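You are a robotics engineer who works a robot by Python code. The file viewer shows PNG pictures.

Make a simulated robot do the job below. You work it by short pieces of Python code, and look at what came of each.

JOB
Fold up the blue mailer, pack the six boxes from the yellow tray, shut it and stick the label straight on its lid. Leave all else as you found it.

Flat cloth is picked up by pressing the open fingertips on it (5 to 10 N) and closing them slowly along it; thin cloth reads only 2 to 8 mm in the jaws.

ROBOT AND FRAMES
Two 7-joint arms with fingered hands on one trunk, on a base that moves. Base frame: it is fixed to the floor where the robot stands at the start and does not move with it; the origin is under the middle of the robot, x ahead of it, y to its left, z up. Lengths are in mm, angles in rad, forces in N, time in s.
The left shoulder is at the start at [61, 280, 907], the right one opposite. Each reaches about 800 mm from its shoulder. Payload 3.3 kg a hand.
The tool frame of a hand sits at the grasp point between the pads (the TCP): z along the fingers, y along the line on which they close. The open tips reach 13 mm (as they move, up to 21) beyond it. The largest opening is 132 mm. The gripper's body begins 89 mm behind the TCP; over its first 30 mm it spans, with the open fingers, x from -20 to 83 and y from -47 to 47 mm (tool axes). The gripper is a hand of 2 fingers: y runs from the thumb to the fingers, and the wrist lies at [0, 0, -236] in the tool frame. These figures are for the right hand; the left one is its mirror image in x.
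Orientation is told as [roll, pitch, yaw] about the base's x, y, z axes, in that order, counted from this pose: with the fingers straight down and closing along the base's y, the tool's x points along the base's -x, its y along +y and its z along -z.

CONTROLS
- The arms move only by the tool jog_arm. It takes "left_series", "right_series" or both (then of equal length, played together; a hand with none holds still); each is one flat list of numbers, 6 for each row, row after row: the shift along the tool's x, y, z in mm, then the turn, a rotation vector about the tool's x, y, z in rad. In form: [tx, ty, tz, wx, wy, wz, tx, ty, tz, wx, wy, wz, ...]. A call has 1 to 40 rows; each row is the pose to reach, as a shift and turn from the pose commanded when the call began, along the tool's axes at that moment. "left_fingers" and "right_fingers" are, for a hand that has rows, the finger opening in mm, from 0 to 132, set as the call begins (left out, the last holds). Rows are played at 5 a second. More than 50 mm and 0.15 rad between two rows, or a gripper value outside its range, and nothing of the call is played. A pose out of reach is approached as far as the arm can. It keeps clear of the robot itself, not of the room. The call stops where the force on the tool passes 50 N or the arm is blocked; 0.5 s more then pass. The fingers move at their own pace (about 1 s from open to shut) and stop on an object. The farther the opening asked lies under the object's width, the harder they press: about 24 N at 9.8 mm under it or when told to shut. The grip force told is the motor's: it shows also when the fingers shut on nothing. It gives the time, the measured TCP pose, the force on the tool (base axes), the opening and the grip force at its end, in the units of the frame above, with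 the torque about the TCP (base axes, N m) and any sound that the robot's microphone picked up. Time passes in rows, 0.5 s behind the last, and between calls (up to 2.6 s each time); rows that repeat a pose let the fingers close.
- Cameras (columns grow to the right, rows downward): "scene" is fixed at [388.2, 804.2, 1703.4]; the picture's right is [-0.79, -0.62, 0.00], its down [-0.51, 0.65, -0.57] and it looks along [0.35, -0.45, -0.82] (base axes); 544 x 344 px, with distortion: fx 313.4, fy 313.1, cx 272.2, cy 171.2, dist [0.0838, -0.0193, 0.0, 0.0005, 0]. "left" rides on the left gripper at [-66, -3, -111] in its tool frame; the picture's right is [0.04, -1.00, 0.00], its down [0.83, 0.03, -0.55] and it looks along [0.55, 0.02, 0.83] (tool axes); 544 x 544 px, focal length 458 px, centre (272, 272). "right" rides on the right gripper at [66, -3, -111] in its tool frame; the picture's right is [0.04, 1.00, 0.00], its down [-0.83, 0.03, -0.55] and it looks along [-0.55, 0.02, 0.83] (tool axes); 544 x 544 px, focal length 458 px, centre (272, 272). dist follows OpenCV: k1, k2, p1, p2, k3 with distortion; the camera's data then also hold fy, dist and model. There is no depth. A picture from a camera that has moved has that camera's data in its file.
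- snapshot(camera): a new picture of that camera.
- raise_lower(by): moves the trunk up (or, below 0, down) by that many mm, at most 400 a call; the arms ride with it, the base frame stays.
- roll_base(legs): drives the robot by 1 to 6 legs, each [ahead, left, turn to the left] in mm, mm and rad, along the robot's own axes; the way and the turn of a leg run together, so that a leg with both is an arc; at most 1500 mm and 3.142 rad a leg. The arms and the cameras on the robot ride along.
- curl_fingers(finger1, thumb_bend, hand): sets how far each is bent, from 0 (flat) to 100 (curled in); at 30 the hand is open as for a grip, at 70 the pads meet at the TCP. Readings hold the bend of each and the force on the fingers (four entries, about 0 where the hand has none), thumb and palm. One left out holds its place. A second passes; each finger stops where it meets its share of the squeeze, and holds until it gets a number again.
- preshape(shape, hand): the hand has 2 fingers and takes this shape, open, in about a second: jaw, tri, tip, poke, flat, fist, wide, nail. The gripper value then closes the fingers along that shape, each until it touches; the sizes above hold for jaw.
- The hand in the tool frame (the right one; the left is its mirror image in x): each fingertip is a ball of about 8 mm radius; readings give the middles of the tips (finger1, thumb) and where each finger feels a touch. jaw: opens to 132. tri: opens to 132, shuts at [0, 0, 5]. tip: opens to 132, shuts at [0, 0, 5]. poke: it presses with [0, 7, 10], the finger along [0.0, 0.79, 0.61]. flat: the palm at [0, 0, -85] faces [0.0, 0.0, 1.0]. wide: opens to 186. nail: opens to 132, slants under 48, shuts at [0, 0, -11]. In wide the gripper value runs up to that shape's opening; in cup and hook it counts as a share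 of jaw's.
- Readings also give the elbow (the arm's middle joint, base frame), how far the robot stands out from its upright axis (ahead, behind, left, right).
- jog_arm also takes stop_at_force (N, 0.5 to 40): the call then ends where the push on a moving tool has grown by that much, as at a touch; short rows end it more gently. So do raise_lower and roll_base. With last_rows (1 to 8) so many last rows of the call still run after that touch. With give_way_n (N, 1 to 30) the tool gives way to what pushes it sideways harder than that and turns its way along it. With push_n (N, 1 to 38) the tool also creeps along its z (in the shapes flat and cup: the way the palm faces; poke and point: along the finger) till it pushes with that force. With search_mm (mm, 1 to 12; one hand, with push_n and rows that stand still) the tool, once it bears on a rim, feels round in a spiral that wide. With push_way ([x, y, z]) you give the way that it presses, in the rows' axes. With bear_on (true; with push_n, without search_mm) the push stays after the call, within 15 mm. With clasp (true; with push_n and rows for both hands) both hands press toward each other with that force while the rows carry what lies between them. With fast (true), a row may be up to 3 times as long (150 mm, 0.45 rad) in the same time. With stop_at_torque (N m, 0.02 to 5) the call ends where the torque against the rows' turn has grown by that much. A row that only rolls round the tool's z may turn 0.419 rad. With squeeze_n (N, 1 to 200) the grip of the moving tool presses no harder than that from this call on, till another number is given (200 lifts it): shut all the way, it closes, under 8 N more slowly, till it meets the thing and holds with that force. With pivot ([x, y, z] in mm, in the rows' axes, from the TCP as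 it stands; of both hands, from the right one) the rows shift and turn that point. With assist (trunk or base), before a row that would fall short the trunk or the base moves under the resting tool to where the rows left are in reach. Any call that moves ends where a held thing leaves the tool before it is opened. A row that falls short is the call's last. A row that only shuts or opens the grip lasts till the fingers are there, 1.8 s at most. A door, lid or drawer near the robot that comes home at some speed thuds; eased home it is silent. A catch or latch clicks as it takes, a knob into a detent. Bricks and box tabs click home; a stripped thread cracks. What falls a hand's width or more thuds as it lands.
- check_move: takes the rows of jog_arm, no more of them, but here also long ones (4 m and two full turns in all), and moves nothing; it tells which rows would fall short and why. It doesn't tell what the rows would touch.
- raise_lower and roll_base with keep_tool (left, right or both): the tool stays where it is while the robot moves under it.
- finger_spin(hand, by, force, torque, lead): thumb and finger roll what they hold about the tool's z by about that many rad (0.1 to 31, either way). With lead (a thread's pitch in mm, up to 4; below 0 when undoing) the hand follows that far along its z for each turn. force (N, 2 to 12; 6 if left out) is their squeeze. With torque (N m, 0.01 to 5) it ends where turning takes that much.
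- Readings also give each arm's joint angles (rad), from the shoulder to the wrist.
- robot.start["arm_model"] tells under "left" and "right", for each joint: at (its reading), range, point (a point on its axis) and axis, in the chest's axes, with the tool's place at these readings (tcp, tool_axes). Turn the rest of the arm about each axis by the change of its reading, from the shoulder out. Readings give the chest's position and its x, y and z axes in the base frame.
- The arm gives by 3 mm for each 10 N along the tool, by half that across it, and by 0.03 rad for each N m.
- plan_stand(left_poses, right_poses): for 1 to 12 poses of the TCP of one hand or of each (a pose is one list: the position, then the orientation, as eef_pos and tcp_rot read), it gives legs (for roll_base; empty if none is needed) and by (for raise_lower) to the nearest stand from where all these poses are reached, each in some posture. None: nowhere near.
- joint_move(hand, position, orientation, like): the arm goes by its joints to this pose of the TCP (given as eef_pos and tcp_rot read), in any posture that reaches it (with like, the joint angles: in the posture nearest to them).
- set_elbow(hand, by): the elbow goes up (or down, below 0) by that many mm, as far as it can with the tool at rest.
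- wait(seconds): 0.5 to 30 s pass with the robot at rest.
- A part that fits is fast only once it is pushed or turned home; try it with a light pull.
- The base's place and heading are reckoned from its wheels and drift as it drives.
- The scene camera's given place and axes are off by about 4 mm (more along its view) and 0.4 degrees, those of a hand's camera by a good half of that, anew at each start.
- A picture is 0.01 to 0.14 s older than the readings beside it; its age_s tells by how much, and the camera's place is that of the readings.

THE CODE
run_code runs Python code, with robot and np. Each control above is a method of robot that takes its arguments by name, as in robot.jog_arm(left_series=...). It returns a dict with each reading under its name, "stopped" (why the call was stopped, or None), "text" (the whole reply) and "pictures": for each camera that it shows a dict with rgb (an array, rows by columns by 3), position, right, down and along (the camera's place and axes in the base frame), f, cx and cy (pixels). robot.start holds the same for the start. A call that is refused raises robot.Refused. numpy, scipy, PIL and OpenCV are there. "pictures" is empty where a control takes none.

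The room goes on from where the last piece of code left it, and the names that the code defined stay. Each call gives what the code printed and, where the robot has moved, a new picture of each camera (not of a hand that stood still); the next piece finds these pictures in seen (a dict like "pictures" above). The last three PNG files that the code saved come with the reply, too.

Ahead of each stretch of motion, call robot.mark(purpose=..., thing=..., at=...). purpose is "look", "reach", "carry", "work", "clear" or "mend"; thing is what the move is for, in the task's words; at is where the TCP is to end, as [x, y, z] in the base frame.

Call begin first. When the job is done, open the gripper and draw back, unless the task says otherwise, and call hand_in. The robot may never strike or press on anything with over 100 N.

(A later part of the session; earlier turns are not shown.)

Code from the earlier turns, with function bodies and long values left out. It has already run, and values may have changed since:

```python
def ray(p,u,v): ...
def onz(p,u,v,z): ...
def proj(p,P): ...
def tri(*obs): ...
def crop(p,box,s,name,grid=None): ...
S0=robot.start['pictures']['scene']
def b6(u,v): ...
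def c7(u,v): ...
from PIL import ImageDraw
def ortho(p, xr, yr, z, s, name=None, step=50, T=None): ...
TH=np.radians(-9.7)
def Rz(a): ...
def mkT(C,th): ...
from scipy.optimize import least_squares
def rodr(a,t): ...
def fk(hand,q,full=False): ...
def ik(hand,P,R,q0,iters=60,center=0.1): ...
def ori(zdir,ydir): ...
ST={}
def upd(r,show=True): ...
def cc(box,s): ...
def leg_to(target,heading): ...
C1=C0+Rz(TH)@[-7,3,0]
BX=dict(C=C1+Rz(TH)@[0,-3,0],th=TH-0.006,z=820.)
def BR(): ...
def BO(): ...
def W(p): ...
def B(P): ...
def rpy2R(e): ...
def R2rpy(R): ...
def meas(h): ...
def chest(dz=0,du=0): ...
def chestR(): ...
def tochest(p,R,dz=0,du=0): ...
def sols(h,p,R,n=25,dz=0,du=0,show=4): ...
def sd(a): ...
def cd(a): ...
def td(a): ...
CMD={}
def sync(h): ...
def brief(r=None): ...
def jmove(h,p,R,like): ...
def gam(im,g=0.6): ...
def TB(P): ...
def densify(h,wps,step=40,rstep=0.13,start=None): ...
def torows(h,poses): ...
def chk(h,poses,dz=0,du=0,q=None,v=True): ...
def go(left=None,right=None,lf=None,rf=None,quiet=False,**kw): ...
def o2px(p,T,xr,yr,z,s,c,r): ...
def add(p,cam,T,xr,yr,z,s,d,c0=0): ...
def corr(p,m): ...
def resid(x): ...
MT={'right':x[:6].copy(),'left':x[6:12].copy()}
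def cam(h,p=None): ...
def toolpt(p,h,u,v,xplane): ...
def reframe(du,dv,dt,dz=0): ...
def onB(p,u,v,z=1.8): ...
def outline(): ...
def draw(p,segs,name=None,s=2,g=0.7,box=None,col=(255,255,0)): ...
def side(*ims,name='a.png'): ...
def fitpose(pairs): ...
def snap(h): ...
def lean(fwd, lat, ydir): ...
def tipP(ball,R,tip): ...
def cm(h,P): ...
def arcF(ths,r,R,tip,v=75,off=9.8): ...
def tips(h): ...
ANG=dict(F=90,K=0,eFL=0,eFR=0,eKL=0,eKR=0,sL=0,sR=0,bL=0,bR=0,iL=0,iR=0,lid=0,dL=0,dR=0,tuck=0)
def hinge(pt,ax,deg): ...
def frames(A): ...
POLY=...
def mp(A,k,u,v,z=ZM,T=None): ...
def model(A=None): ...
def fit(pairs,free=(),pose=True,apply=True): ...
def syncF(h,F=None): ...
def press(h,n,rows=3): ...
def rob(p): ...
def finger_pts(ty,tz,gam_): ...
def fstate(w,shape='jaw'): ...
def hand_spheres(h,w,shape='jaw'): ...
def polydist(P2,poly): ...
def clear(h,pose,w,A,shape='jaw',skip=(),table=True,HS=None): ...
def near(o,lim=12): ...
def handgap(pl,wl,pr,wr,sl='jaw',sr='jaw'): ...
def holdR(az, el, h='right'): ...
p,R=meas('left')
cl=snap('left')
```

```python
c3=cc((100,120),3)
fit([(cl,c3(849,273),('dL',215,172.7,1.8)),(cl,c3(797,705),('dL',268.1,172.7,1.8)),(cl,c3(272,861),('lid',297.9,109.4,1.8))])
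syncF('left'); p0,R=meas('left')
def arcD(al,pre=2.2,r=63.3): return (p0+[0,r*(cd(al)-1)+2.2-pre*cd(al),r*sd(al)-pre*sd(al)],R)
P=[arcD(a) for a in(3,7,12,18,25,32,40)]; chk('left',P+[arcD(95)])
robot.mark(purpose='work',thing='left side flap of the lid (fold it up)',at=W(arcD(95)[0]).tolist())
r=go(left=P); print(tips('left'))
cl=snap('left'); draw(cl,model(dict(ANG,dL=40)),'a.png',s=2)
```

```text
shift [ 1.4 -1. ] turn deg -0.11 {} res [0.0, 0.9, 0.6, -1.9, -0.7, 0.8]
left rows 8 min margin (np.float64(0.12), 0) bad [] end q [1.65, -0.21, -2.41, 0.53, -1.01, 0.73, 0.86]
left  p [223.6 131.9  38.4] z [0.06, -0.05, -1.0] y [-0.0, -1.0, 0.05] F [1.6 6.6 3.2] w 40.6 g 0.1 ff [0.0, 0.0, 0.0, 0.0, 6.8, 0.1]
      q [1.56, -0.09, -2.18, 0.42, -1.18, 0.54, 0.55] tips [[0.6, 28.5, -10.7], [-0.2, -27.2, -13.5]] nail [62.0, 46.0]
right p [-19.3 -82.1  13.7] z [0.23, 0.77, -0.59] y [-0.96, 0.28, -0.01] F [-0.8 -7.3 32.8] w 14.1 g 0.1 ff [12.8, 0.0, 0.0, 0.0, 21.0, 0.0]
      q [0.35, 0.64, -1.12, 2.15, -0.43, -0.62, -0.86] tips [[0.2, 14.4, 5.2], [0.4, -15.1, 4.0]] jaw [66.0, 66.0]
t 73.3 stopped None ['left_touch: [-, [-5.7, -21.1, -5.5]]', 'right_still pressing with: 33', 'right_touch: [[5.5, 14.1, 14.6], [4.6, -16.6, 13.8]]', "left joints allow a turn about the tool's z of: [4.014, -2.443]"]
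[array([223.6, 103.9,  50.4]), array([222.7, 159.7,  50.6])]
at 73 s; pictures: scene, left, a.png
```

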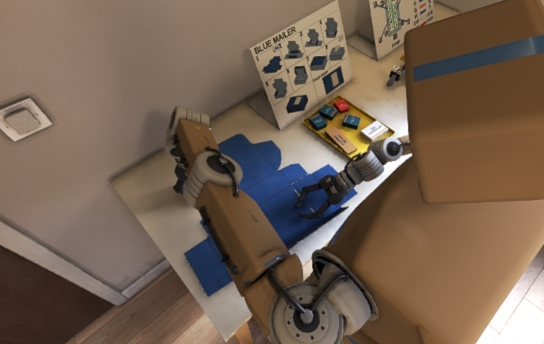

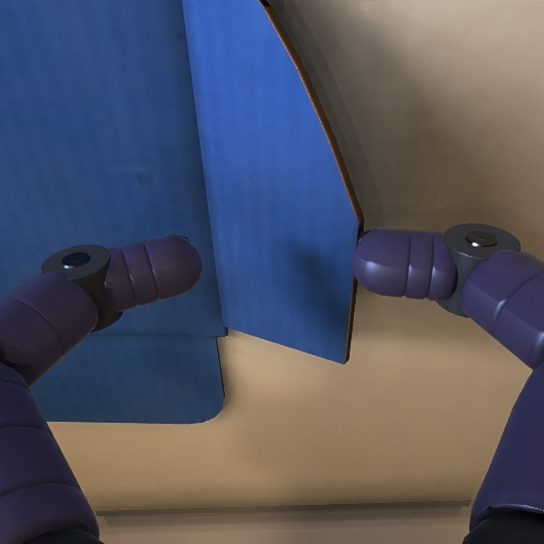

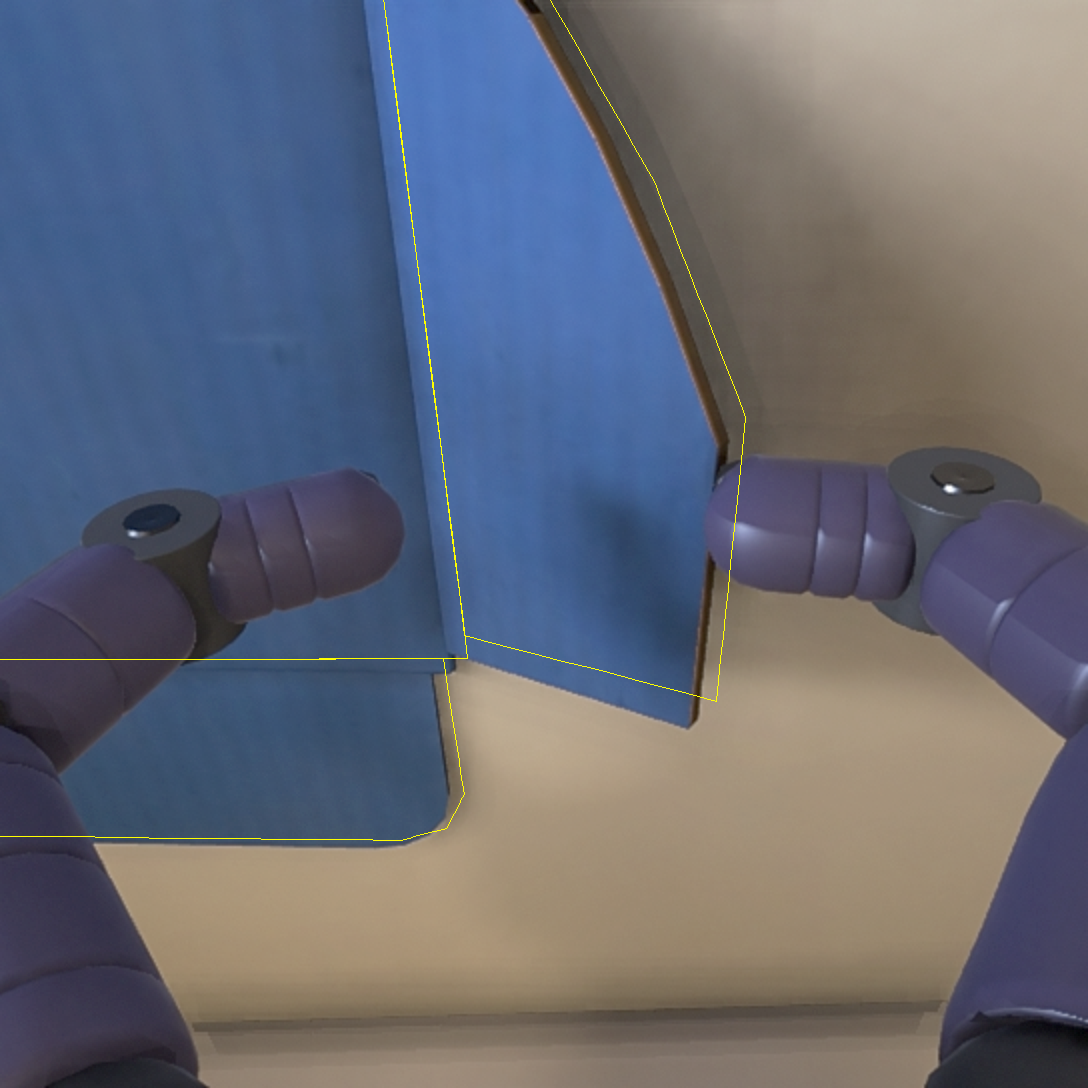

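```python
c2=cc((0,0),2)
ANG['dL']=41
fit([(cl,c2(713,449),('dL',215,172.7,1.8)),(cl,c2(688,727),('dL',268.1,172.7,1.8)),(cl,c2(454,671),('lid',297.9,109.4,1.8)),(cl,c2(432,674),('lid',297.9,104,1.8))],free=('dL',))
p1,R=CMD['left']; a1=ANG['dL']; print(a1,p1)
def arcD(al,r=63.3,pre=2.5): return (p1+[0,(r-pre)*(cd(al)-cd(a1)),(r-pre)*(sd(al)-sd(a1))],R)
P=[arcD(a) for a in np.linspace(a1,95,7)[1:]]
r=go(left=P); print(tips('left'))
cl=snap('left'); draw(cl,model(dict(ANG,dL=95)),'a.png',s=2)
```

```text
shift [ 2.4 -0.8] turn deg -0.44 {'dL': 41.7} res [-0.2, 0.8, 0.1, -0.8, 0.6, 0.5, -0.3, -1.1]
41.661376328575216 [220.4 132.2  37.4]
left  p [219.9  79.9  58.4] z [0.06, -0.05, -1.0] y [0.0, -1.0, 0.05] F [-0.2  0.2 -0.2] w 40.4 g 0.1 ff [0.1, 0.0, 0.1, 0.0, 0.1, 0.1]
      q [1.6, -0.23, -2.32, 0.39, -1.14, 0.69, 0.7] tips [[0.6, 28.5, -10.7], [-0.4, -30.0, -11.0]] nail [62.0, 44.0]
right p [-21.4 -81.4  13.8] z [0.22, 0.78, -0.59] y [-0.96, 0.27, -0.01] F [-1.4 -4.7 33.1] w 13.0 g 0.1 ff [16.3, 0.0, 0.1, 0.0, 17.3, 0.1]
      q [0.35, 0.64, -1.12, 2.15, -0.43, -0.62, -0.86] tips [[0.2, 14.4, 5.2], [0.4, -15.1, 4.0]] jaw [66.0, 66.0]
t 75.6 stopped None ['right_still pressing with: 33', 'right_touch: [[4.1, 13.0, 13.8], [5.9, -16.4, 13.8]]', "left joints allow a turn about the tool's z of: [4.014, -1.571]"]
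[array([220. ,  52. ,  70.5]), array([218.7, 110.4,  67.9])]
at 76 s; pictures: scene, left, a.png
```

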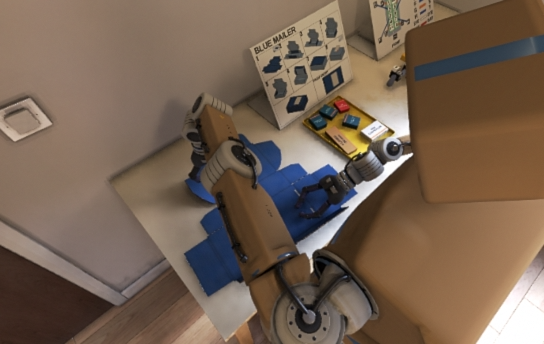

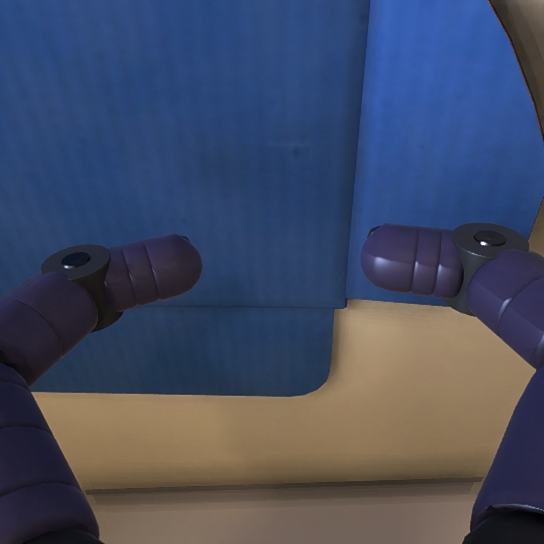

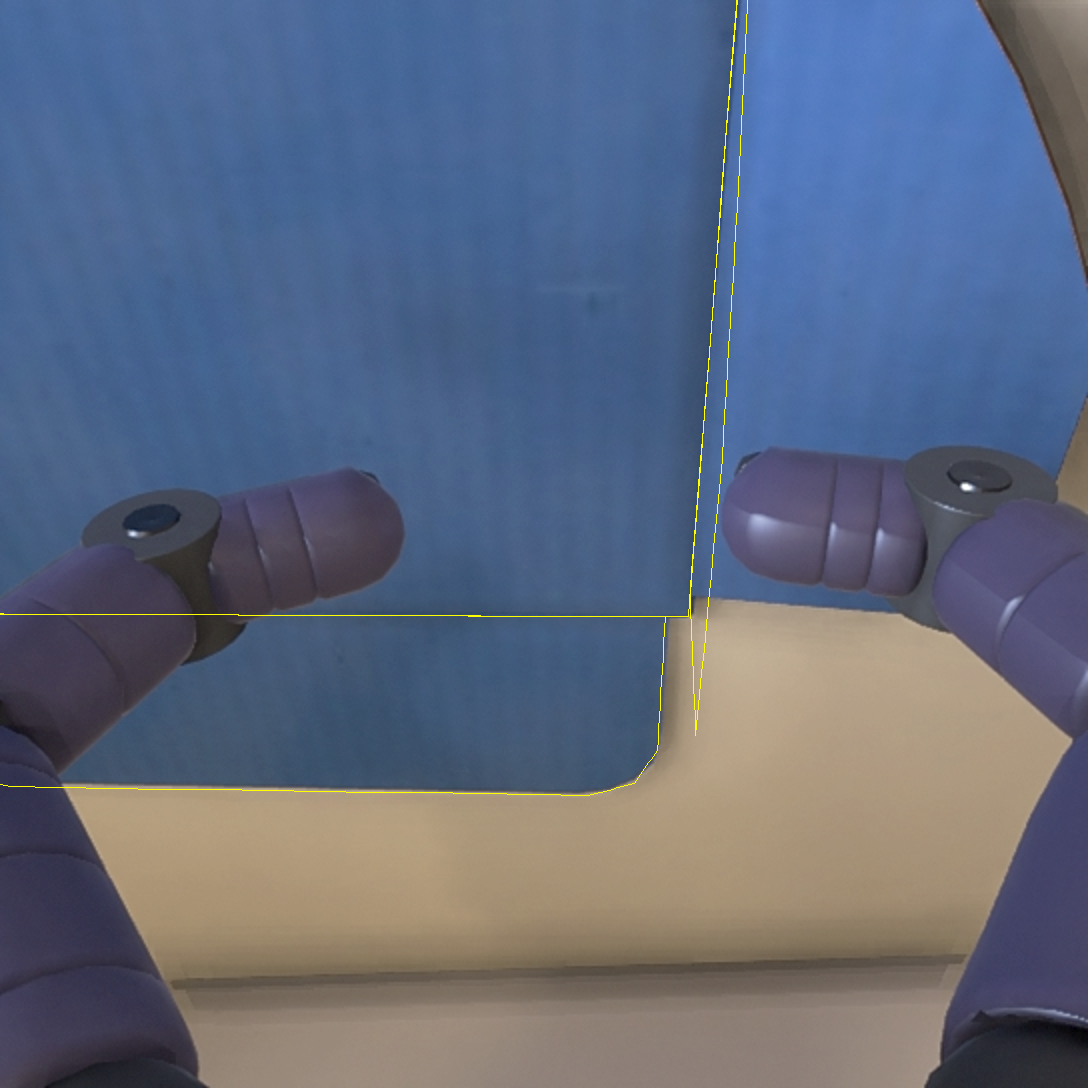

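```python
im=draw(cl,[],None,s=2)
d=ImageDraw.Draw(im)
for a,col in((15,'red'),(20,'yellow'),(25,'lime'),(30,'cyan'),(35,'magenta')):
    A=dict(ANG,dL=a); pts=np.array([mp(A,'dL',u,v,1.8) for u,v in POLY['dL']]); uv=(proj(cl,W(pts))+.5)*2
    d.line([tuple(x) for x in uv],fill=col)
im.save('a.png')
```

```text
at 76 s; pictures: a.png
```

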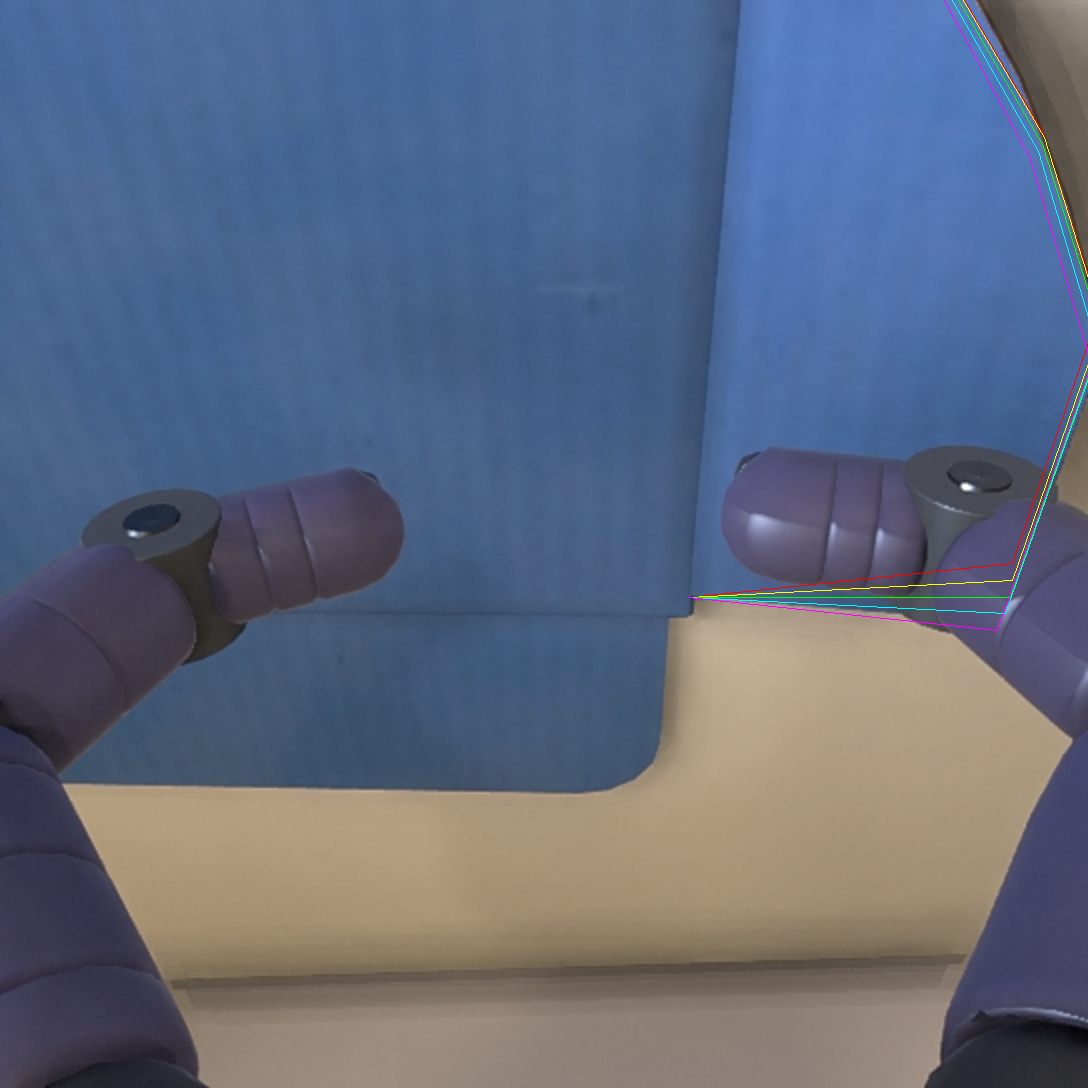

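```python
ANG['dL']=31
def fstate(w,shape='jaw'):
    y=w/2+8.3
    if shape=='nail' and w<=48: return (y,-11,62)
    if shape=='wide': return (y,-10 if w>150 else 3,0 if w>150 else np.interp(y,[8,22,58,74],[50,42,30,15]))
    return (y,5,np.interp(y,[8,22,58,74],[50,42,30,15]))
def lidpose(th,rc,vc,eps,g,off=9.8,ball=None):
    er=np.array([cd(th),0,sd(th)]); n=np.array([-sd(th),0,cd(th)]); ev=np.array([0,1.,0])
    ex=cd(eps)*ev+sd(eps)*n; a=cd(g)*ex+sd(g)*er; y=cd(g)*er-sd(g)*ex
    R=ori(-a,y); b=np.array([76.7,vc,1.8])+rc*er-off*n if ball is None else np.array(ball,float)
    return tipP(b,R,[0,0,-11])
U0=lidpose(0,0,0,36,-25,ball=[250,192,30]); U1=lidpose(0,0,0,36,-25,ball=[252,168,14.5]); U2=lidpose(0,0,0,36,-25,ball=[252,152,14]); U3=lidpose(0,0,0,34,-18,ball=[186,98,14])
sync('left'); p=CMD['left'][0]
PA=densify('left',[(p+[0,25,12],None,20),lidpose(0,0,0,50,-22,ball=[238,185,62])+(30,),U0+(16,),U1+(14,),U2+(8,)])
PB=densify('left',[U3+(9,)],start=U2)
keys=[(12,112,98,32,-14),(25,112,98,26,0),(40,112,98,18,16),(55,110,97,9,28),(70,104,96,0,36),(85,94,95,-6,40),(100,84,95,-10,40),(115,80,95,-10,38),(127,78,95,-10,36)]
ths=np.arange(16,128,7.4); K=np.array(keys,float)
PC=[lidpose(t,*[np.interp(t,K[:,0],K[:,j]) for j in range(1,5)]) for t in ths]
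q,_,_=chk('left',PA); q,_,_=chk('left',PB,q=q); chk('left',PC,q=q)
HS=hand_spheres('left',3,'nail')
for i,P_ in enumerate(PA): print('A',i,near(clear('left',P_,3 if i>5 else 42,ANG,'nail'),8))
for t,P_ in zip(ths,PC): print(round(t),near(clear('left',P_,3,dict(ANG,K=t,dL=38),HS=HS),8),handgap(P_,3,meas('right'),14,'nail')[0])
```

```text
left rows 26 min margin (np.float64(0.23), 3) bad [] end q [1.14, 0.38, -1.54, 0.45, -0.55, 0.82, 1.98]
left rows 10 min margin (np.float64(0.48), 0) bad [] end q [0.94, 0.54, -1.11, 0.94, -0.86, 0.44, 1.82]
left rows 16 min margin (np.float64(0.46), 3) bad [] end q [1.04, 1.09, -1.54, 1.92, -0.44, 0.25, 0.09]
A 0 {}
A 1 {}
A 2 {}
A 3 {}
A 4 {}
A 5 {}
A 6 {}
A 7 {}
A 8 {}
A 9 {}
A 10 {}
A 11 {}
A 12 {}
A 13 {}
A 14 {}
A 15 {}
A 16 {}
A 17 {}
A 18 {}
A 19 {}
A 20 {}
A 21 {}
A 22 {'table': (3.2, 'tmid'), 'dL': (7.9, 'tmid')}
A 23 {'table': (3.0, 'tmid'), 'dL': (5.1, 'tmid')}
A 24 {'dL': (2.4, 'tmid'), 'table': (2.9, 'tmid')}
A 25 {'dL': (-1.0, 'tprox'), 'table': (2.7, 'tmid')}
16 {'K': (-10.2, 'tmid'), 'eKL': (-8.5, 'tmid'), 'lid': (-8.4, 'fmid'), 'dL': (-8.4, 'fmid')} 224.4
23 {'eKL': (-8.8, 'tmid'), 'K': (-8.3, 'tmid'), 'lid': (-7.5, 'tmid'), 'dL': (-7.5, 'tmid')} 230.6
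31 {'lid': (-6.4, 'tmid'), 'dL': (-6.4, 'tmid'), 'eKL': (-5.9, 'tmid'), 'K': (-4.7, 'tmid')} 232.4
38 {'lid': (-5.5, 'fmid'), 'dL': (-5.5, 'fmid'), 'eKL': (-4.7, 'tprox'), 'K': (1.1, 'tmid')} 234.2
46 {'lid': (-5.4, 'fprox'), 'dL': (-5.4, 'fprox'), 'eKL': (-2.6, 'tprox'), 'K': (4.7, 'tmid')} 233.6
53 {'lid': (-4.4, 'fprox'), 'dL': (-4.4, 'fprox'), 'eKL': (1.4, 'tprox'), 'K': (7.6, 'tmid')} 230.2
60 {'lid': (-3.0, 'fprox'), 'dL': (-3.0, 'fprox'), 'eKL': (4.0, 'tprox')} 225.6
68 {'lid': (-2.2, 'fprox'), 'dL': (-2.0, 'fprox'), 'eKL': (6.6, 'tprox')} 220.4
75 {'lid': (-2.0, 'fprox'), 'dL': (-1.2, 'fprox'), 'K': (6.4, 'tmid'), 'eKL': (7.1, 'tprox')} 212.6
83 {'lid': (-2.2, 'fprox'), 'dL': (-0.5, 'fprox'), 'K': (4.7, 'tmid'), 'eKL': (6.0, 'tmid')} 204.4
90 {'lid': (-2.4, 'fprox'), 'dL': (0.2, 'fprox'), 'K': (3.7, 'tmid'), 'eKL': (4.3, 'tmid')} 196.9
97 {'lid': (-2.5, 'fprox'), 'dL': (0.7, 'fprox'), 'K': (3.3, 'tdist'), 'eKL': (3.8, 'tmid')} 190.0
105 {'lid': (-2.4, 'fprox'), 'dL': (1.0, 'fprox'), 'K': (2.8, 'tdist'), 'eKL': (4.1, 'tmid')} 184.4
112 {'lid': (-2.1, 'fprox'), 'dL': (1.1, 'fprox'), 'K': (2.4, 'ttip'), 'eKL': (4.1, 'tmid')} 179.4
120 {'lid': (-1.8, 'fmid'), 'dL': (1.4, 'fprox'), 'K': (2.4, 'ttip'), 'eKL': (4.2, 'tmid')} 174.7
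127 {'lid': (-1.6, 'fmid'), 'dL': (1.5, 'fprox'), 'K': (2.4, 'ttip'), 'eKL': (4.2, 'tmid')} 169.8
at 76 s; pictures: none, as the robot has not moved
```

```python
U0=lidpose(0,0,0,36,-25,ball=[250,192,30]); U1=lidpose(0,0,0,36,-25,ball=[253,170,15]); U2=lidpose(0,0,0,36,-25,ball=[254,154,14.5])
U3=lidpose(0,0,0,35,-22,ball=[202,128,14.5]); U4=lidpose(0,0,0,34,-22,ball=[236,98,14.5])
PA=densify('left',[(p+[0,25,12],None,28),lidpose(0,0,0,50,-22,ball=[238,185,62])+(30,),U0+(22,),U1+(16,),U2+(16,)],rstep=0.145)
PB=densify('left',[U3+(12,),U4+(12,)],start=U2)
keys=[(10,158,98,33,-22),(25,146,98,26,-4),(40,132,98,18,14),(55,120,97,9,28),(70,108,96,0,36),(85,96,95,-6,40),(100,86,95,-10,40),(115,80,95,-10,38),(127,78,95,-10,36)]
ths=np.arange(14,128,7.05); K=np.array(keys,float)
PC=[lidpose(t,*[np.interp(t,K[:,0],K[:,j]) for j in range(1,5)]) for t in ths]
q,_,_=chk('left',PA); q,_,_=chk('left',PB,q=q); chk('left',PC,q=q); cm('left',PA+PB)
for t,P_ in list(zip(ths,PC))[:8]: print(round(t),near(clear('left',P_,3,dict(ANG,K=t,dL=38),HS=HS),8))
robot.mark(purpose='reach',thing='underside of the lid and back wall',at=W(U2[0]).tolist())
r=go(left=PA,lf=3); print(tips('left'))
cl=snap('left'); draw(cl,model(),'a.png')
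```

```text
left rows 20 min margin (np.float64(0.23), 2) bad [] end q [1.14, 0.38, -1.58, 0.43, -0.51, 0.85, 2.02]
left rows 9 min margin (np.float64(0.51), 0) bad [] end q [1.07, 0.36, -1.26, 0.57, -0.78, 0.61, 1.79]
left rows 17 min margin (np.float64(0.41), 3) bad [] end q [1.05, 1.09, -1.55, 1.92, -0.44, 0.25, 0.1]
check: left hand would fall short: row 14 (row 14: joint 4 at its end (1 is at the shoulder); short by 3.0 mm and 0.07 rad; another posture of the arm reaches the last pose; with assist the robot looks for a place from which the rows are in reach)
left fingertips at the last pose, as now bent (base frame): [[920.0, 493.0, 841.0], [863.0, 491.0, 829.0]]
14 {'dL': (-9.2, 'tprox'), 'lid': (-8.6, 'tmid')}
21 {'lid': (-7.8, 'fmid'), 'dL': (-7.8, 'fmid')}
28 {'lid': (-6.8, 'tmid'), 'dL': (-6.8, 'tmid')}
35 {'lid': (-5.9, 'tmid'), 'dL': (-5.9, 'tmid')}
42 {'lid': (-4.8, 'fmid'), 'dL': (-4.8, 'fmid')}
49 {'lid': (-4.9, 'fprox'), 'dL': (-4.9, 'fprox')}
56 {'lid': (-3.8, 'fprox'), 'dL': (-3.8, 'fprox')}
63 {'lid': (-2.9, 'fprox'), 'dL': (-2.9, 'fprox')}
!! left off target by [-14.1  30.8  43.6]
left  p [244.5 176.7  52.2] z [0.34, -0.6, -0.73] y [0.94, 0.17, 0.3] F [-0.3 -0.2 -0.1] w 3.2 g 0.1 ff [0.1, 0.0, 0.0, 0.0, 0.0, 0.0]
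      q [1.31, 0.29, -0.71, 0.05, -1.31, -0.01, 1.06] tips [[0.2, 8.4, -11.9], [0.5, -9.7, -11.6]] nail [74.0, 87.0]
right p [-21.  -81.5  13.9] z [0.22, 0.78, -0.59] y [-0.96, 0.27, -0.0] F [-0.6 -8.4 35.3] w 12.3 g 0.0 ff [14.5, 0.1, 0.0, 0.0, 20.0, 0.1]
      q [0.35, 0.64, -1.12, 2.15, -0.43, -0.62, -0.86] tips [[0.2, 14.4, 5.2], [-0.1, -15.3, 5.3]] jaw [66.0, 66.0]
t 79.8 stopped None ['left hand out of reach, approached as far as the arm can: row 14 (row 14: joint 4 at its end (1 is at the shoulder); short by 2.0 mm and 0.07 rad)', 'right_still pressing with: 33', 'right_touch: [[6.2, 14.6, 15.4], [4.4, -16.9, 13.8]]', "left joints allow a turn about the tool's z of: [4.189, -2.094]"]
[array([248.4, 185.4,  63.2]), array([231.5, 182.4,  57.4])]
at 80 s; pictures: scene, left, a.png
```

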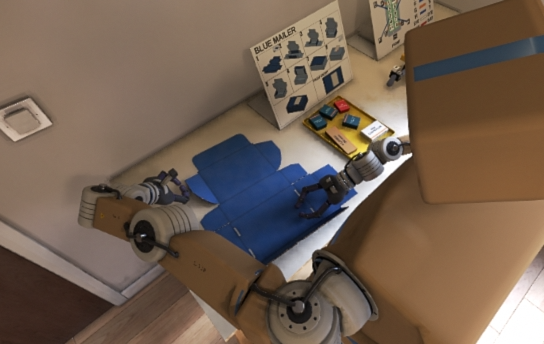

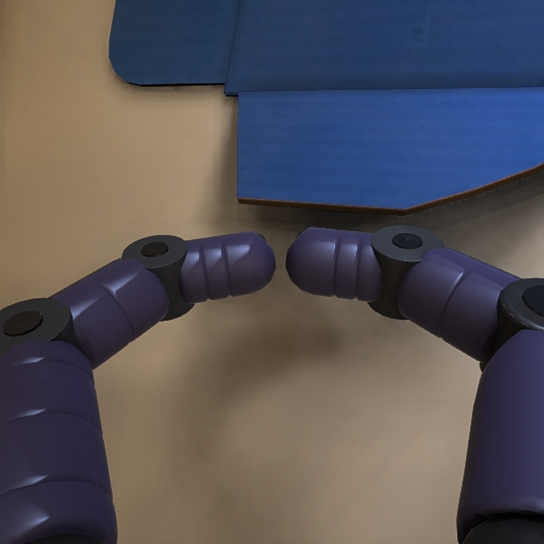

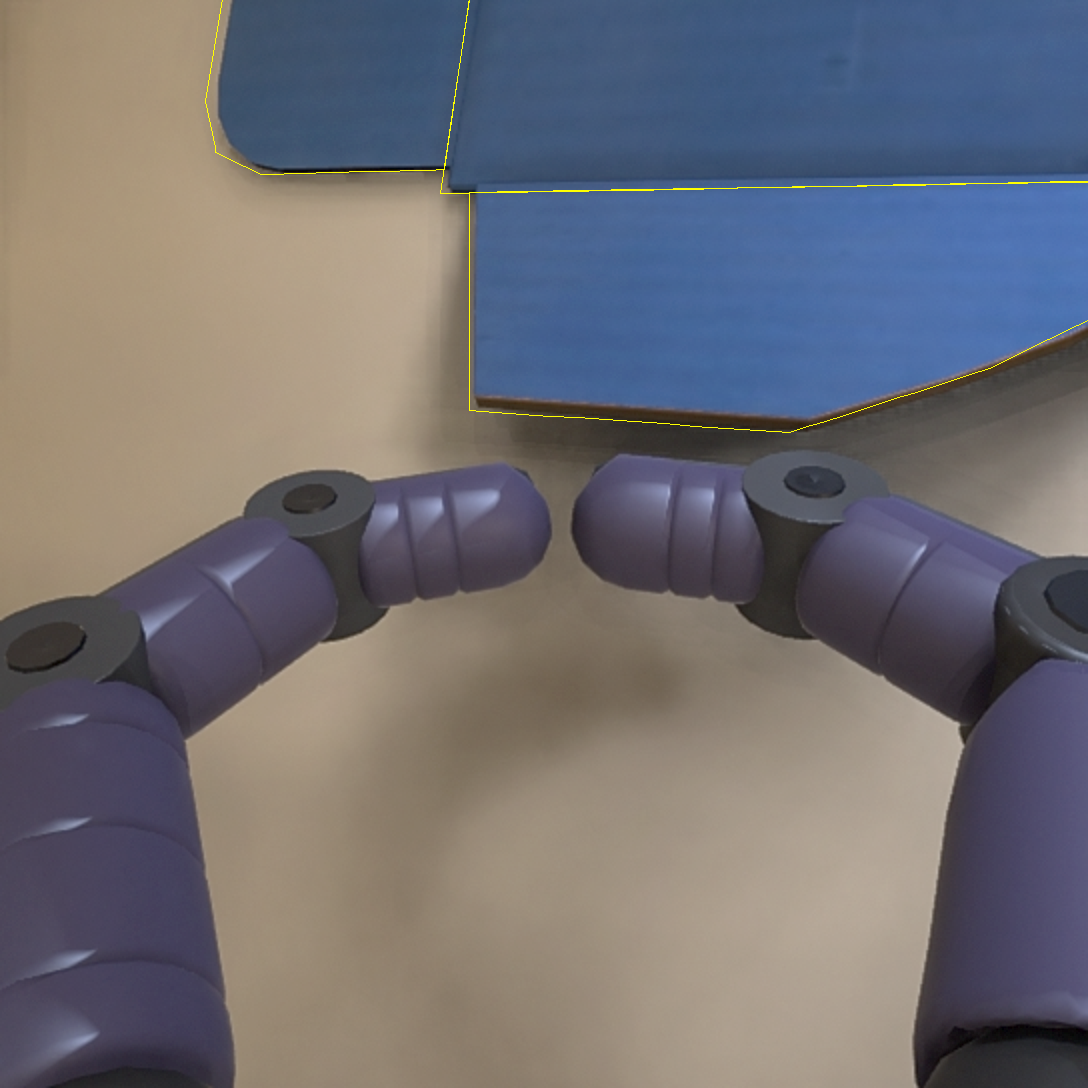

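```python
sync('left')
cl=cam('left'); fit([(cl,(238.5,198),('dL',268.1,172.7,1.8)),(cl,(404,209),('dL',215,172.7,1.8)),(cl,(224.5,93),('lid',297.9,109.4,1.8)),(cl,(238.5,92.5),('lid',291,109.4,1.8))],free=('dL',))
def cm(h,P,v=True):
    r=robot.check_move(**{h+'_series':torows(h,P)}); ok='every row is in reach' in r['text']
    if v or not ok: print('check',h,':',r['text'].split('\n')[0])
    return ok
_go=go
def go(left=None,right=None,force=False,**kw):
    for h,P in(('left',left),('right',right)):
        if P is not None and not force and not cm(h,P,False): raise RuntimeError('not in reach')
    return _go(left=left,right=right,**kw)
g0=-30
U0=lidpose(0,0,0,37,g0,ball=[236,192,36]); U1=lidpose(0,0,0,37,g0,ball=[246,172,17]); U2=lidpose(0,0,0,37,g0,ball=[248,156,16.5])
U3=lidpose(0,0,0,36,-26,ball=[200,128,15.5]); U4=lidpose(0,0,0,35,-26,ball=[234,98,15.5])
PA=densify('left',[U0+(16,),U1+(14,),U2+(16,)]); PB=densify('left',[U3+(12,),U4+(12,)],start=U2)
cm('left',PA+PB)
for P_ in (U0,U2,U3,U4): print(near(clear('left',P_,3,ANG,HS=HS),8))
qs=sols('left',*U0)
q0=np.array(ST['left_joint angles']); A=np.array(ST['chest axes']).T
for t in np.linspace(0,1,6):
    P_,R_=fk('left',q0+(qs[0]-q0)*t); print(B(A@P_+ST['chest position']))
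```

```text
shift [-2.7 -0.3] turn deg -0.14 {'dL': 32.2} res [1.0, -0.0, -1.0, -0.3, -0.0, 0.2, 0.5, 0.4]
check left : every row is in reach
{}
{'dL': (0.9, 'fdist'), 'table': (3.6, 'tmid')}
{'dL': (-8.2, 'tmid'), 'table': (3.9, 'tmid'), 'eKL': (7.4, 'tmid')}
{'lid': (2.2, 'tmid'), 'table': (4.0, 'tmid'), 'dL': (7.5, 'tprox')}
   mg 0.89 [1.11, 0.7, -1.5, 0.96, -0.41, 0.58, 2.12] elbow [ 232.6  445.  -104.7]
   mg 0.42 [0.95, 0.53, -0.76, 0.66, -1.05, 0.33, 1.49] elbow [ 240.2  410.6 -133.5]
   mg 0.39 [0.88, -0.01, 1.29, 0.68, -1.03, -1.47, 0.24] elbow [ 246.3  302.6 -178.3]
[244.4 175.9  54.9]
[284.  224.4  54.2]
[306.8 247.6  58. ]
[309.6 244.6  57.2]
[288.7 220.5  47.2]
[241.5 184.4  30.3]
at 80 s; pictures: scene
```

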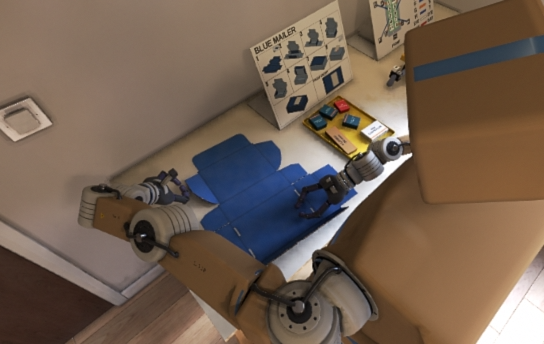

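```python
r=go(left=PA,quiet=True); print(r['stopped'],tips('left'),ST['left_joint angles'],ST['left_finger forces'])
assert np.linalg.norm(meas('left')[0]-U2[0])<5
robot.mark(purpose='work',thing='back wall and lid (get under them)',at=W(U4[0]).tolist())
r=go(left=PB); print(tips('left'))
cl=snap('left'); draw(cl,model(dict(ANG,K=8)),'a.png')
```

```text
None [array([254.1, 159.1,  20.3]), array([238.6, 151.8,  14.4])] [0.92, 0.349, -0.36, 0.431, -1.152, 0.021, 1.161] [0.1, 0.0, 0.0, 0.0, 0.5, 0.1]
left  p [234.8  92.3  11.5] z [0.44, -0.74, -0.52] y [0.9, 0.36, 0.25] F [ 0.1  4.7 -2.5] w 3.6 g 0.0 ff [0.0, 0.1, 0.1, 0.1, 5.5, 0.0]
      q [0.81, 0.29, -0.28, 0.65, -1.18, -0.11, 1.27] tips [[0.2, 8.4, -11.9], [0.1, -11.3, -10.8]] nail [74.0, 59.0]
right p [-16.1 -79.8  13.4] z [0.23, 0.77, -0.59] y [-0.96, 0.27, -0.01] F [ 4.  -6.6 33.4] w 13.5 g 0.1 ff [13.4, 0.0, 0.1, 0.1, 19.9, 0.1]
      q [0.34, 0.64, -1.12, 2.15, -0.42, -0.62, -0.87] tips [[-0.1, 13.8, 5.4], [0.3, -17.2, 4.4]] jaw [67.0, 66.0]
t 84.1 stopped None ['left_touch: [-, [-7.6, -40.1, -22.5]]', 'right_still pressing with: 33', 'right_touch: [[5.3, 12.4, 13.9], [5.5, -19.3, 14.6]]', "left joints allow a turn about the tool's z of: [5.934, -2.967]"]
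[array([237.1, 104.2,  19.6]), array([219.9,  96.3,  14.2])]
at 84 s; pictures: scene, left, a.png
```

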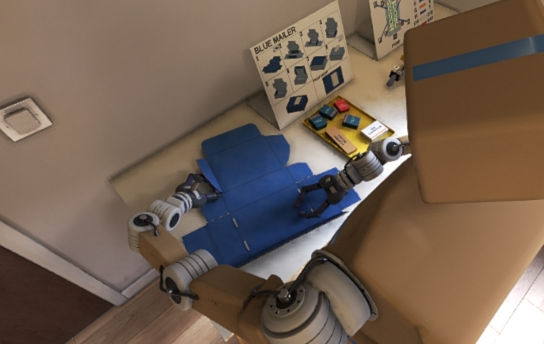

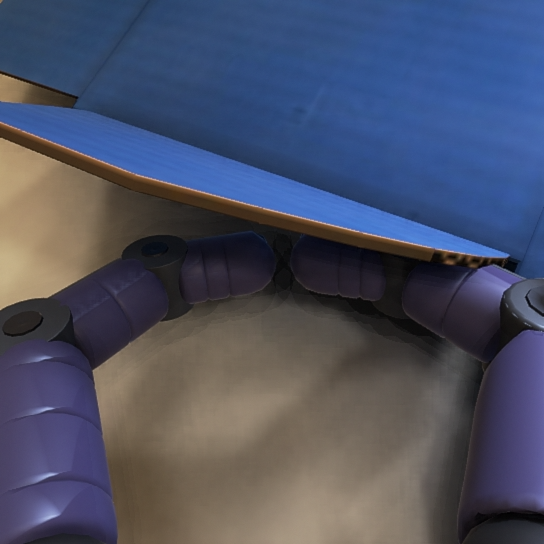

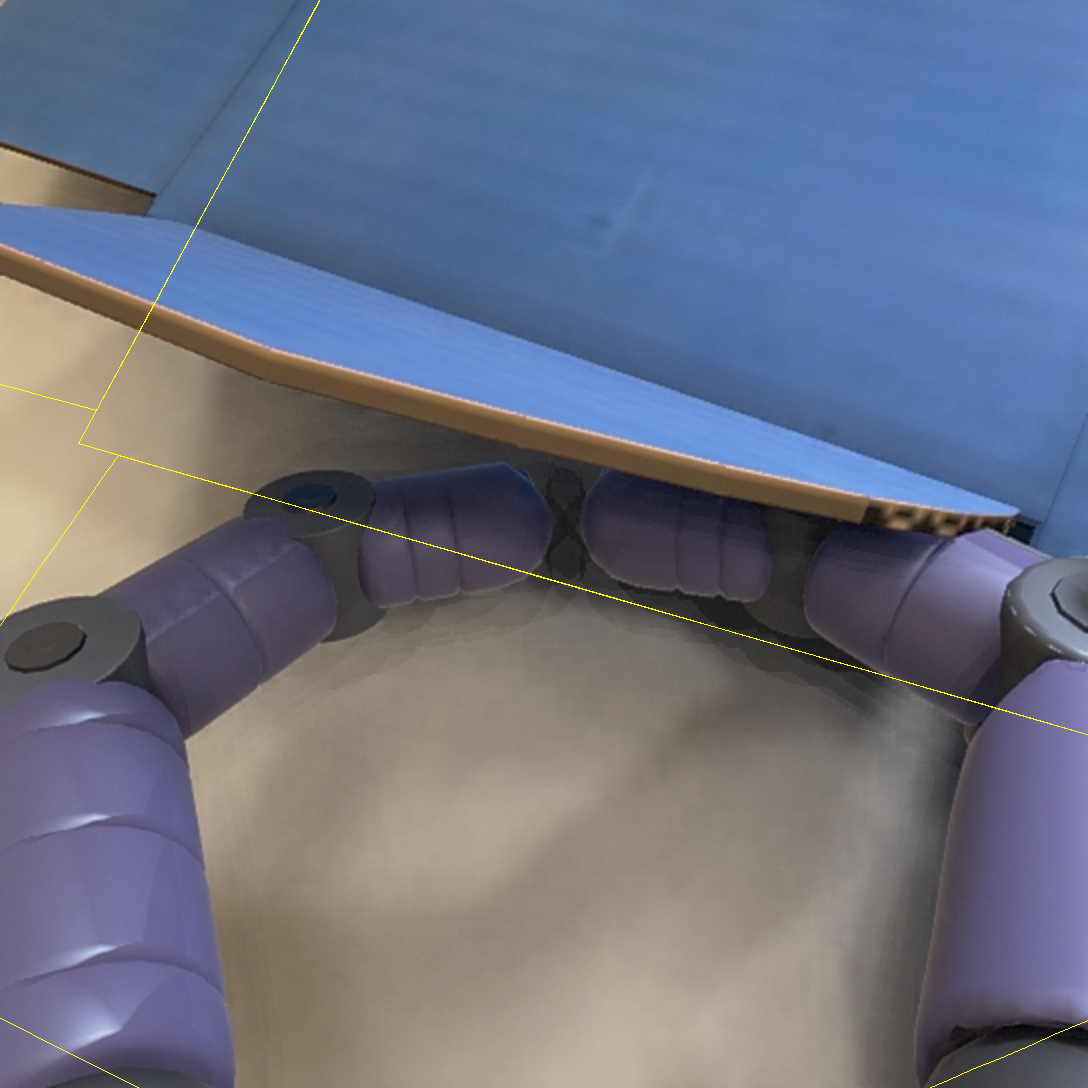

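```python
sc=snap('scene'); cr=snap('right')
gam(crop(sc,(170,110,380,290),7,'a.png'),0.8).save('a.png')
gam(crop(cr,(0,0,544,400),2,'b.png'),0.6).save('b.png')
```

```text
at 84 s; pictures: a.png, b.png
```

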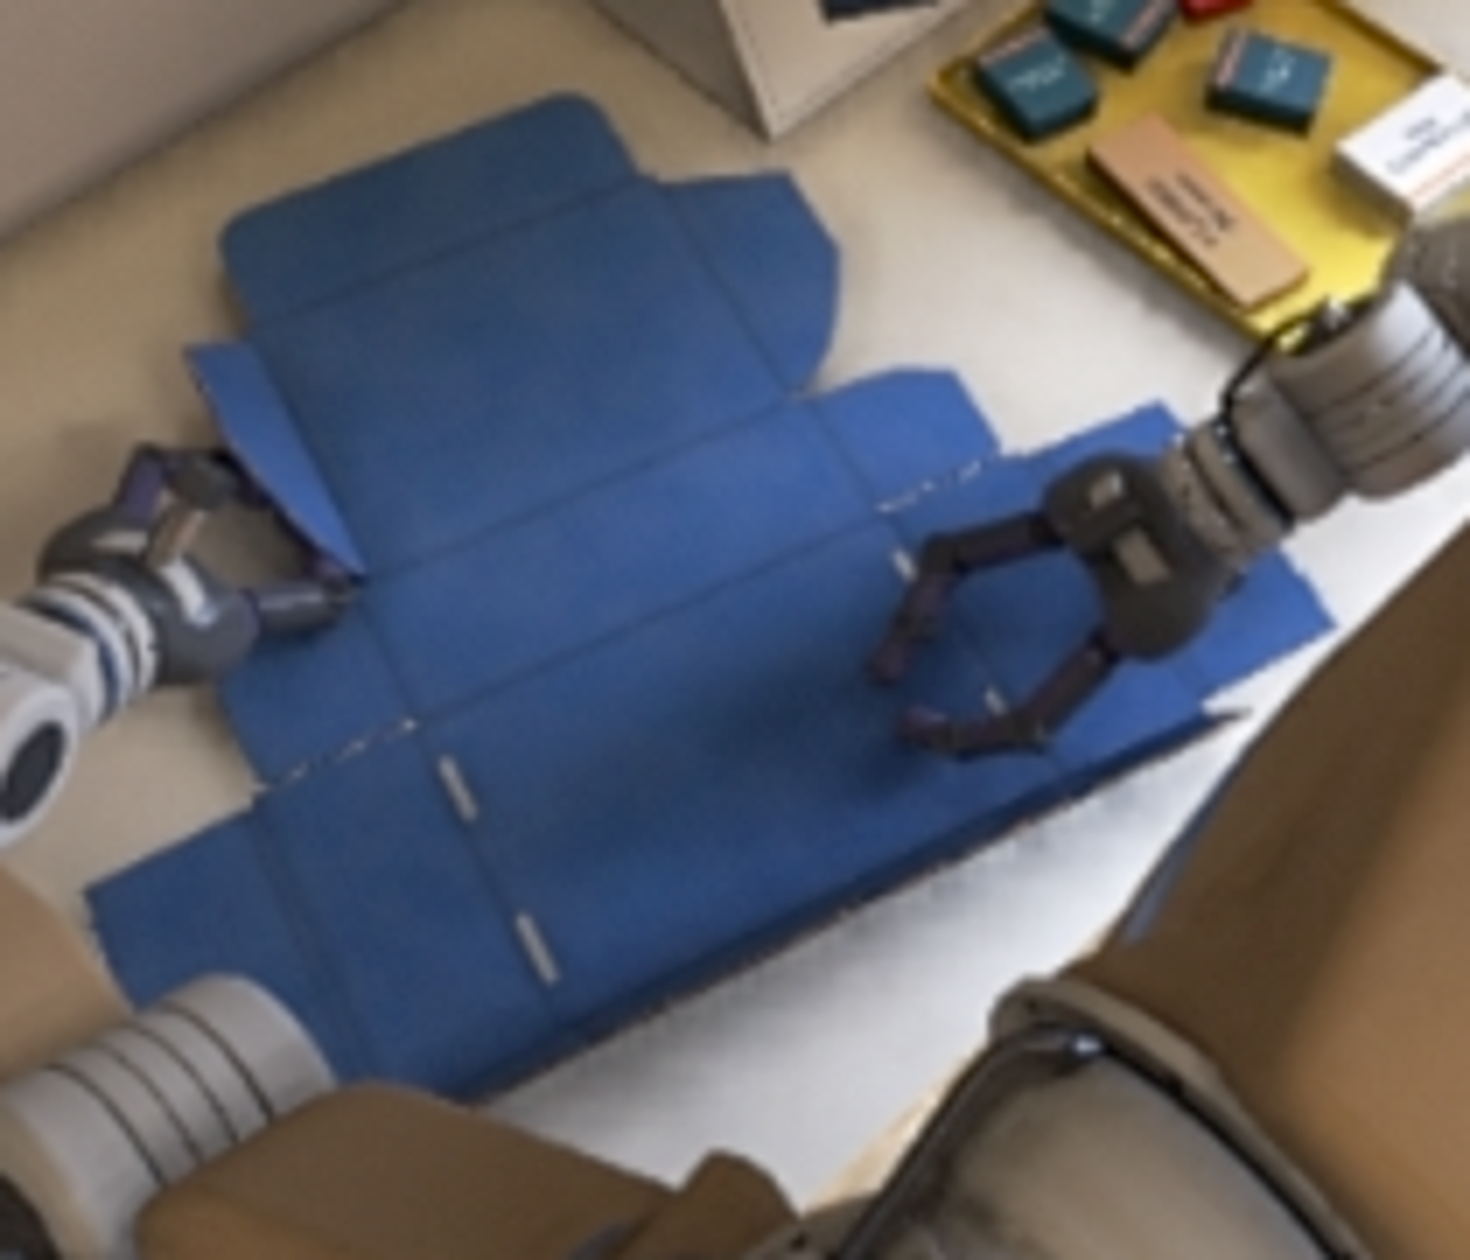

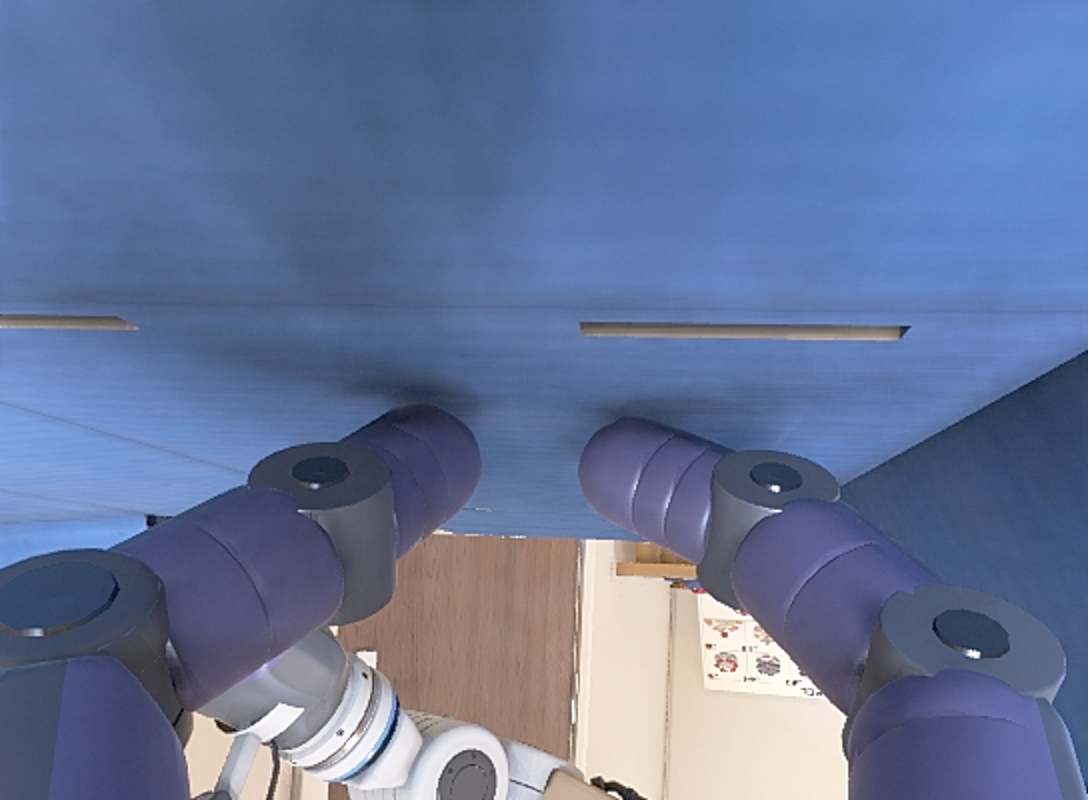

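```python
th0=TH-0.006; Cs=C1+Rz(TH)@[0,-3,0]; Cs=Cs+Rz(th0)@[1.73,-0.8,0]; th0-=0.0024
W0=lambda p: np.asarray(p,float)@Rz(th0).T+[Cs[0],Cs[1],821.7]
sp=[((1142,373),(-70.2,-270.5)),((956,221),(70.2,-270.5)),((779,234),(130.9,-189.2)),((1132,537),(-130.9,-189.2)),((605,113),(268.1,-172.7)),((111,440),(268.1,172.7)),((905,506),(-40.1,-113.8)),((798,409),(40.1,-113.8)),((467,672),(40.1,113.8)),((572,790),(-40.1,113.8)),((163,839),(70.2,270.5)),((341,1078),(-70.2,270.5)),((235,638),(130.9,189.2)),((577,1052),(-130.9,189.2))]
def f(m):
    c=corr(S0,m); return np.concatenate([(proj(c,W0([u,v,1.8]))[0]-b6(*px))/0.4 for px,(u,v) in sp]+[m/np.array([4,4,8,.007,.007,.007])])
s=least_squares(f,np.zeros(6),x_scale='jac'); MT['scene']=s.x; print(np.round(s.x,4).tolist(),np.round(s.fun*0.4,1))
sc=cam('scene'); cl=cam('left'); cr=cam('right'); c7_=cc((170,110),7)
ANG.update(dL=65,K=3)
fit([(sc,c7_(458,788),('base',40.1,113.8,1.8)),(sc,c7_(537,948),('base',-40.1,113.8,1.8)),(sc,c7_(85,893),('iL',70.2,270.5,1.8)),(sc,c7_(1160,402),('iR',70.2,-270.5,1.8)),(sc,c7_(1337,625),('iR',-70.2,-270.5,1.8)),(sc,c7_(788,172),('dR',268.1,-172.7,1.8)),(sc,c7_(955,371),('eKR',130.9,-189.2,1.8)),(sc,c7_(185,348),('dL',268.1,172.7,1.8)),(cl,(73,107),('lid',297.9,109.4,1.8)),(cl,(135,175),('dL',215,172.7,1.8)),(cl,(510,256),('dL',151,109.4,1.8))],free=('dL','K','lid'))
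draw(sc,model(),'a.png',s=7,box=(170,110,380,290)); draw(cl,model(),'b.png')
print(rob([0,0,0]),np.degrees(BX['th']-ST['robot x, y, heading'][2]),tips('left'),tips('right'))
```

```text
[-2.3003, -1.0563, 9.4225, -0.0032, 0.0073, 0.0017] [ 0.3  0.1 -0.1  0.1  0.4  0.   0.2 -0.2 -0.1  0.   0.2  0.6 -0.1 -0.  -0.1 -0.1  0.1 -0.2  0.1 -0.3 -0.2 -0.1 -0.  -0.3 -0.1  0.3 -0.4  0.  -0.2 -0.1  0.5
 -0.2  0.4  0.1]
shift [11.8 -4.5] turn deg -8.00 {'dL': 57.1, 'K': 3.4, 'lid': 2.5} res [0.4, 0.7, 0.4, 0.4, 0.0, 0.6, 0.0, 0.2, 0.2, 0.5, 0.0, 1.1, -0.4, 0.4, 0.1, 1.2, -0.2, 0.1, 0.0, -0.0, -0.2, -0.3]
[314.5  63.7 821.7] -14.603208452117993 [array([208. , 139. ,  19.6]), array([192. , 128.8,  14.2])] [array([-30.3, -72.2,  10.1]), array([  0.3, -77.5,  10.7])]
at 84 s; pictures: a.png, b.png
```

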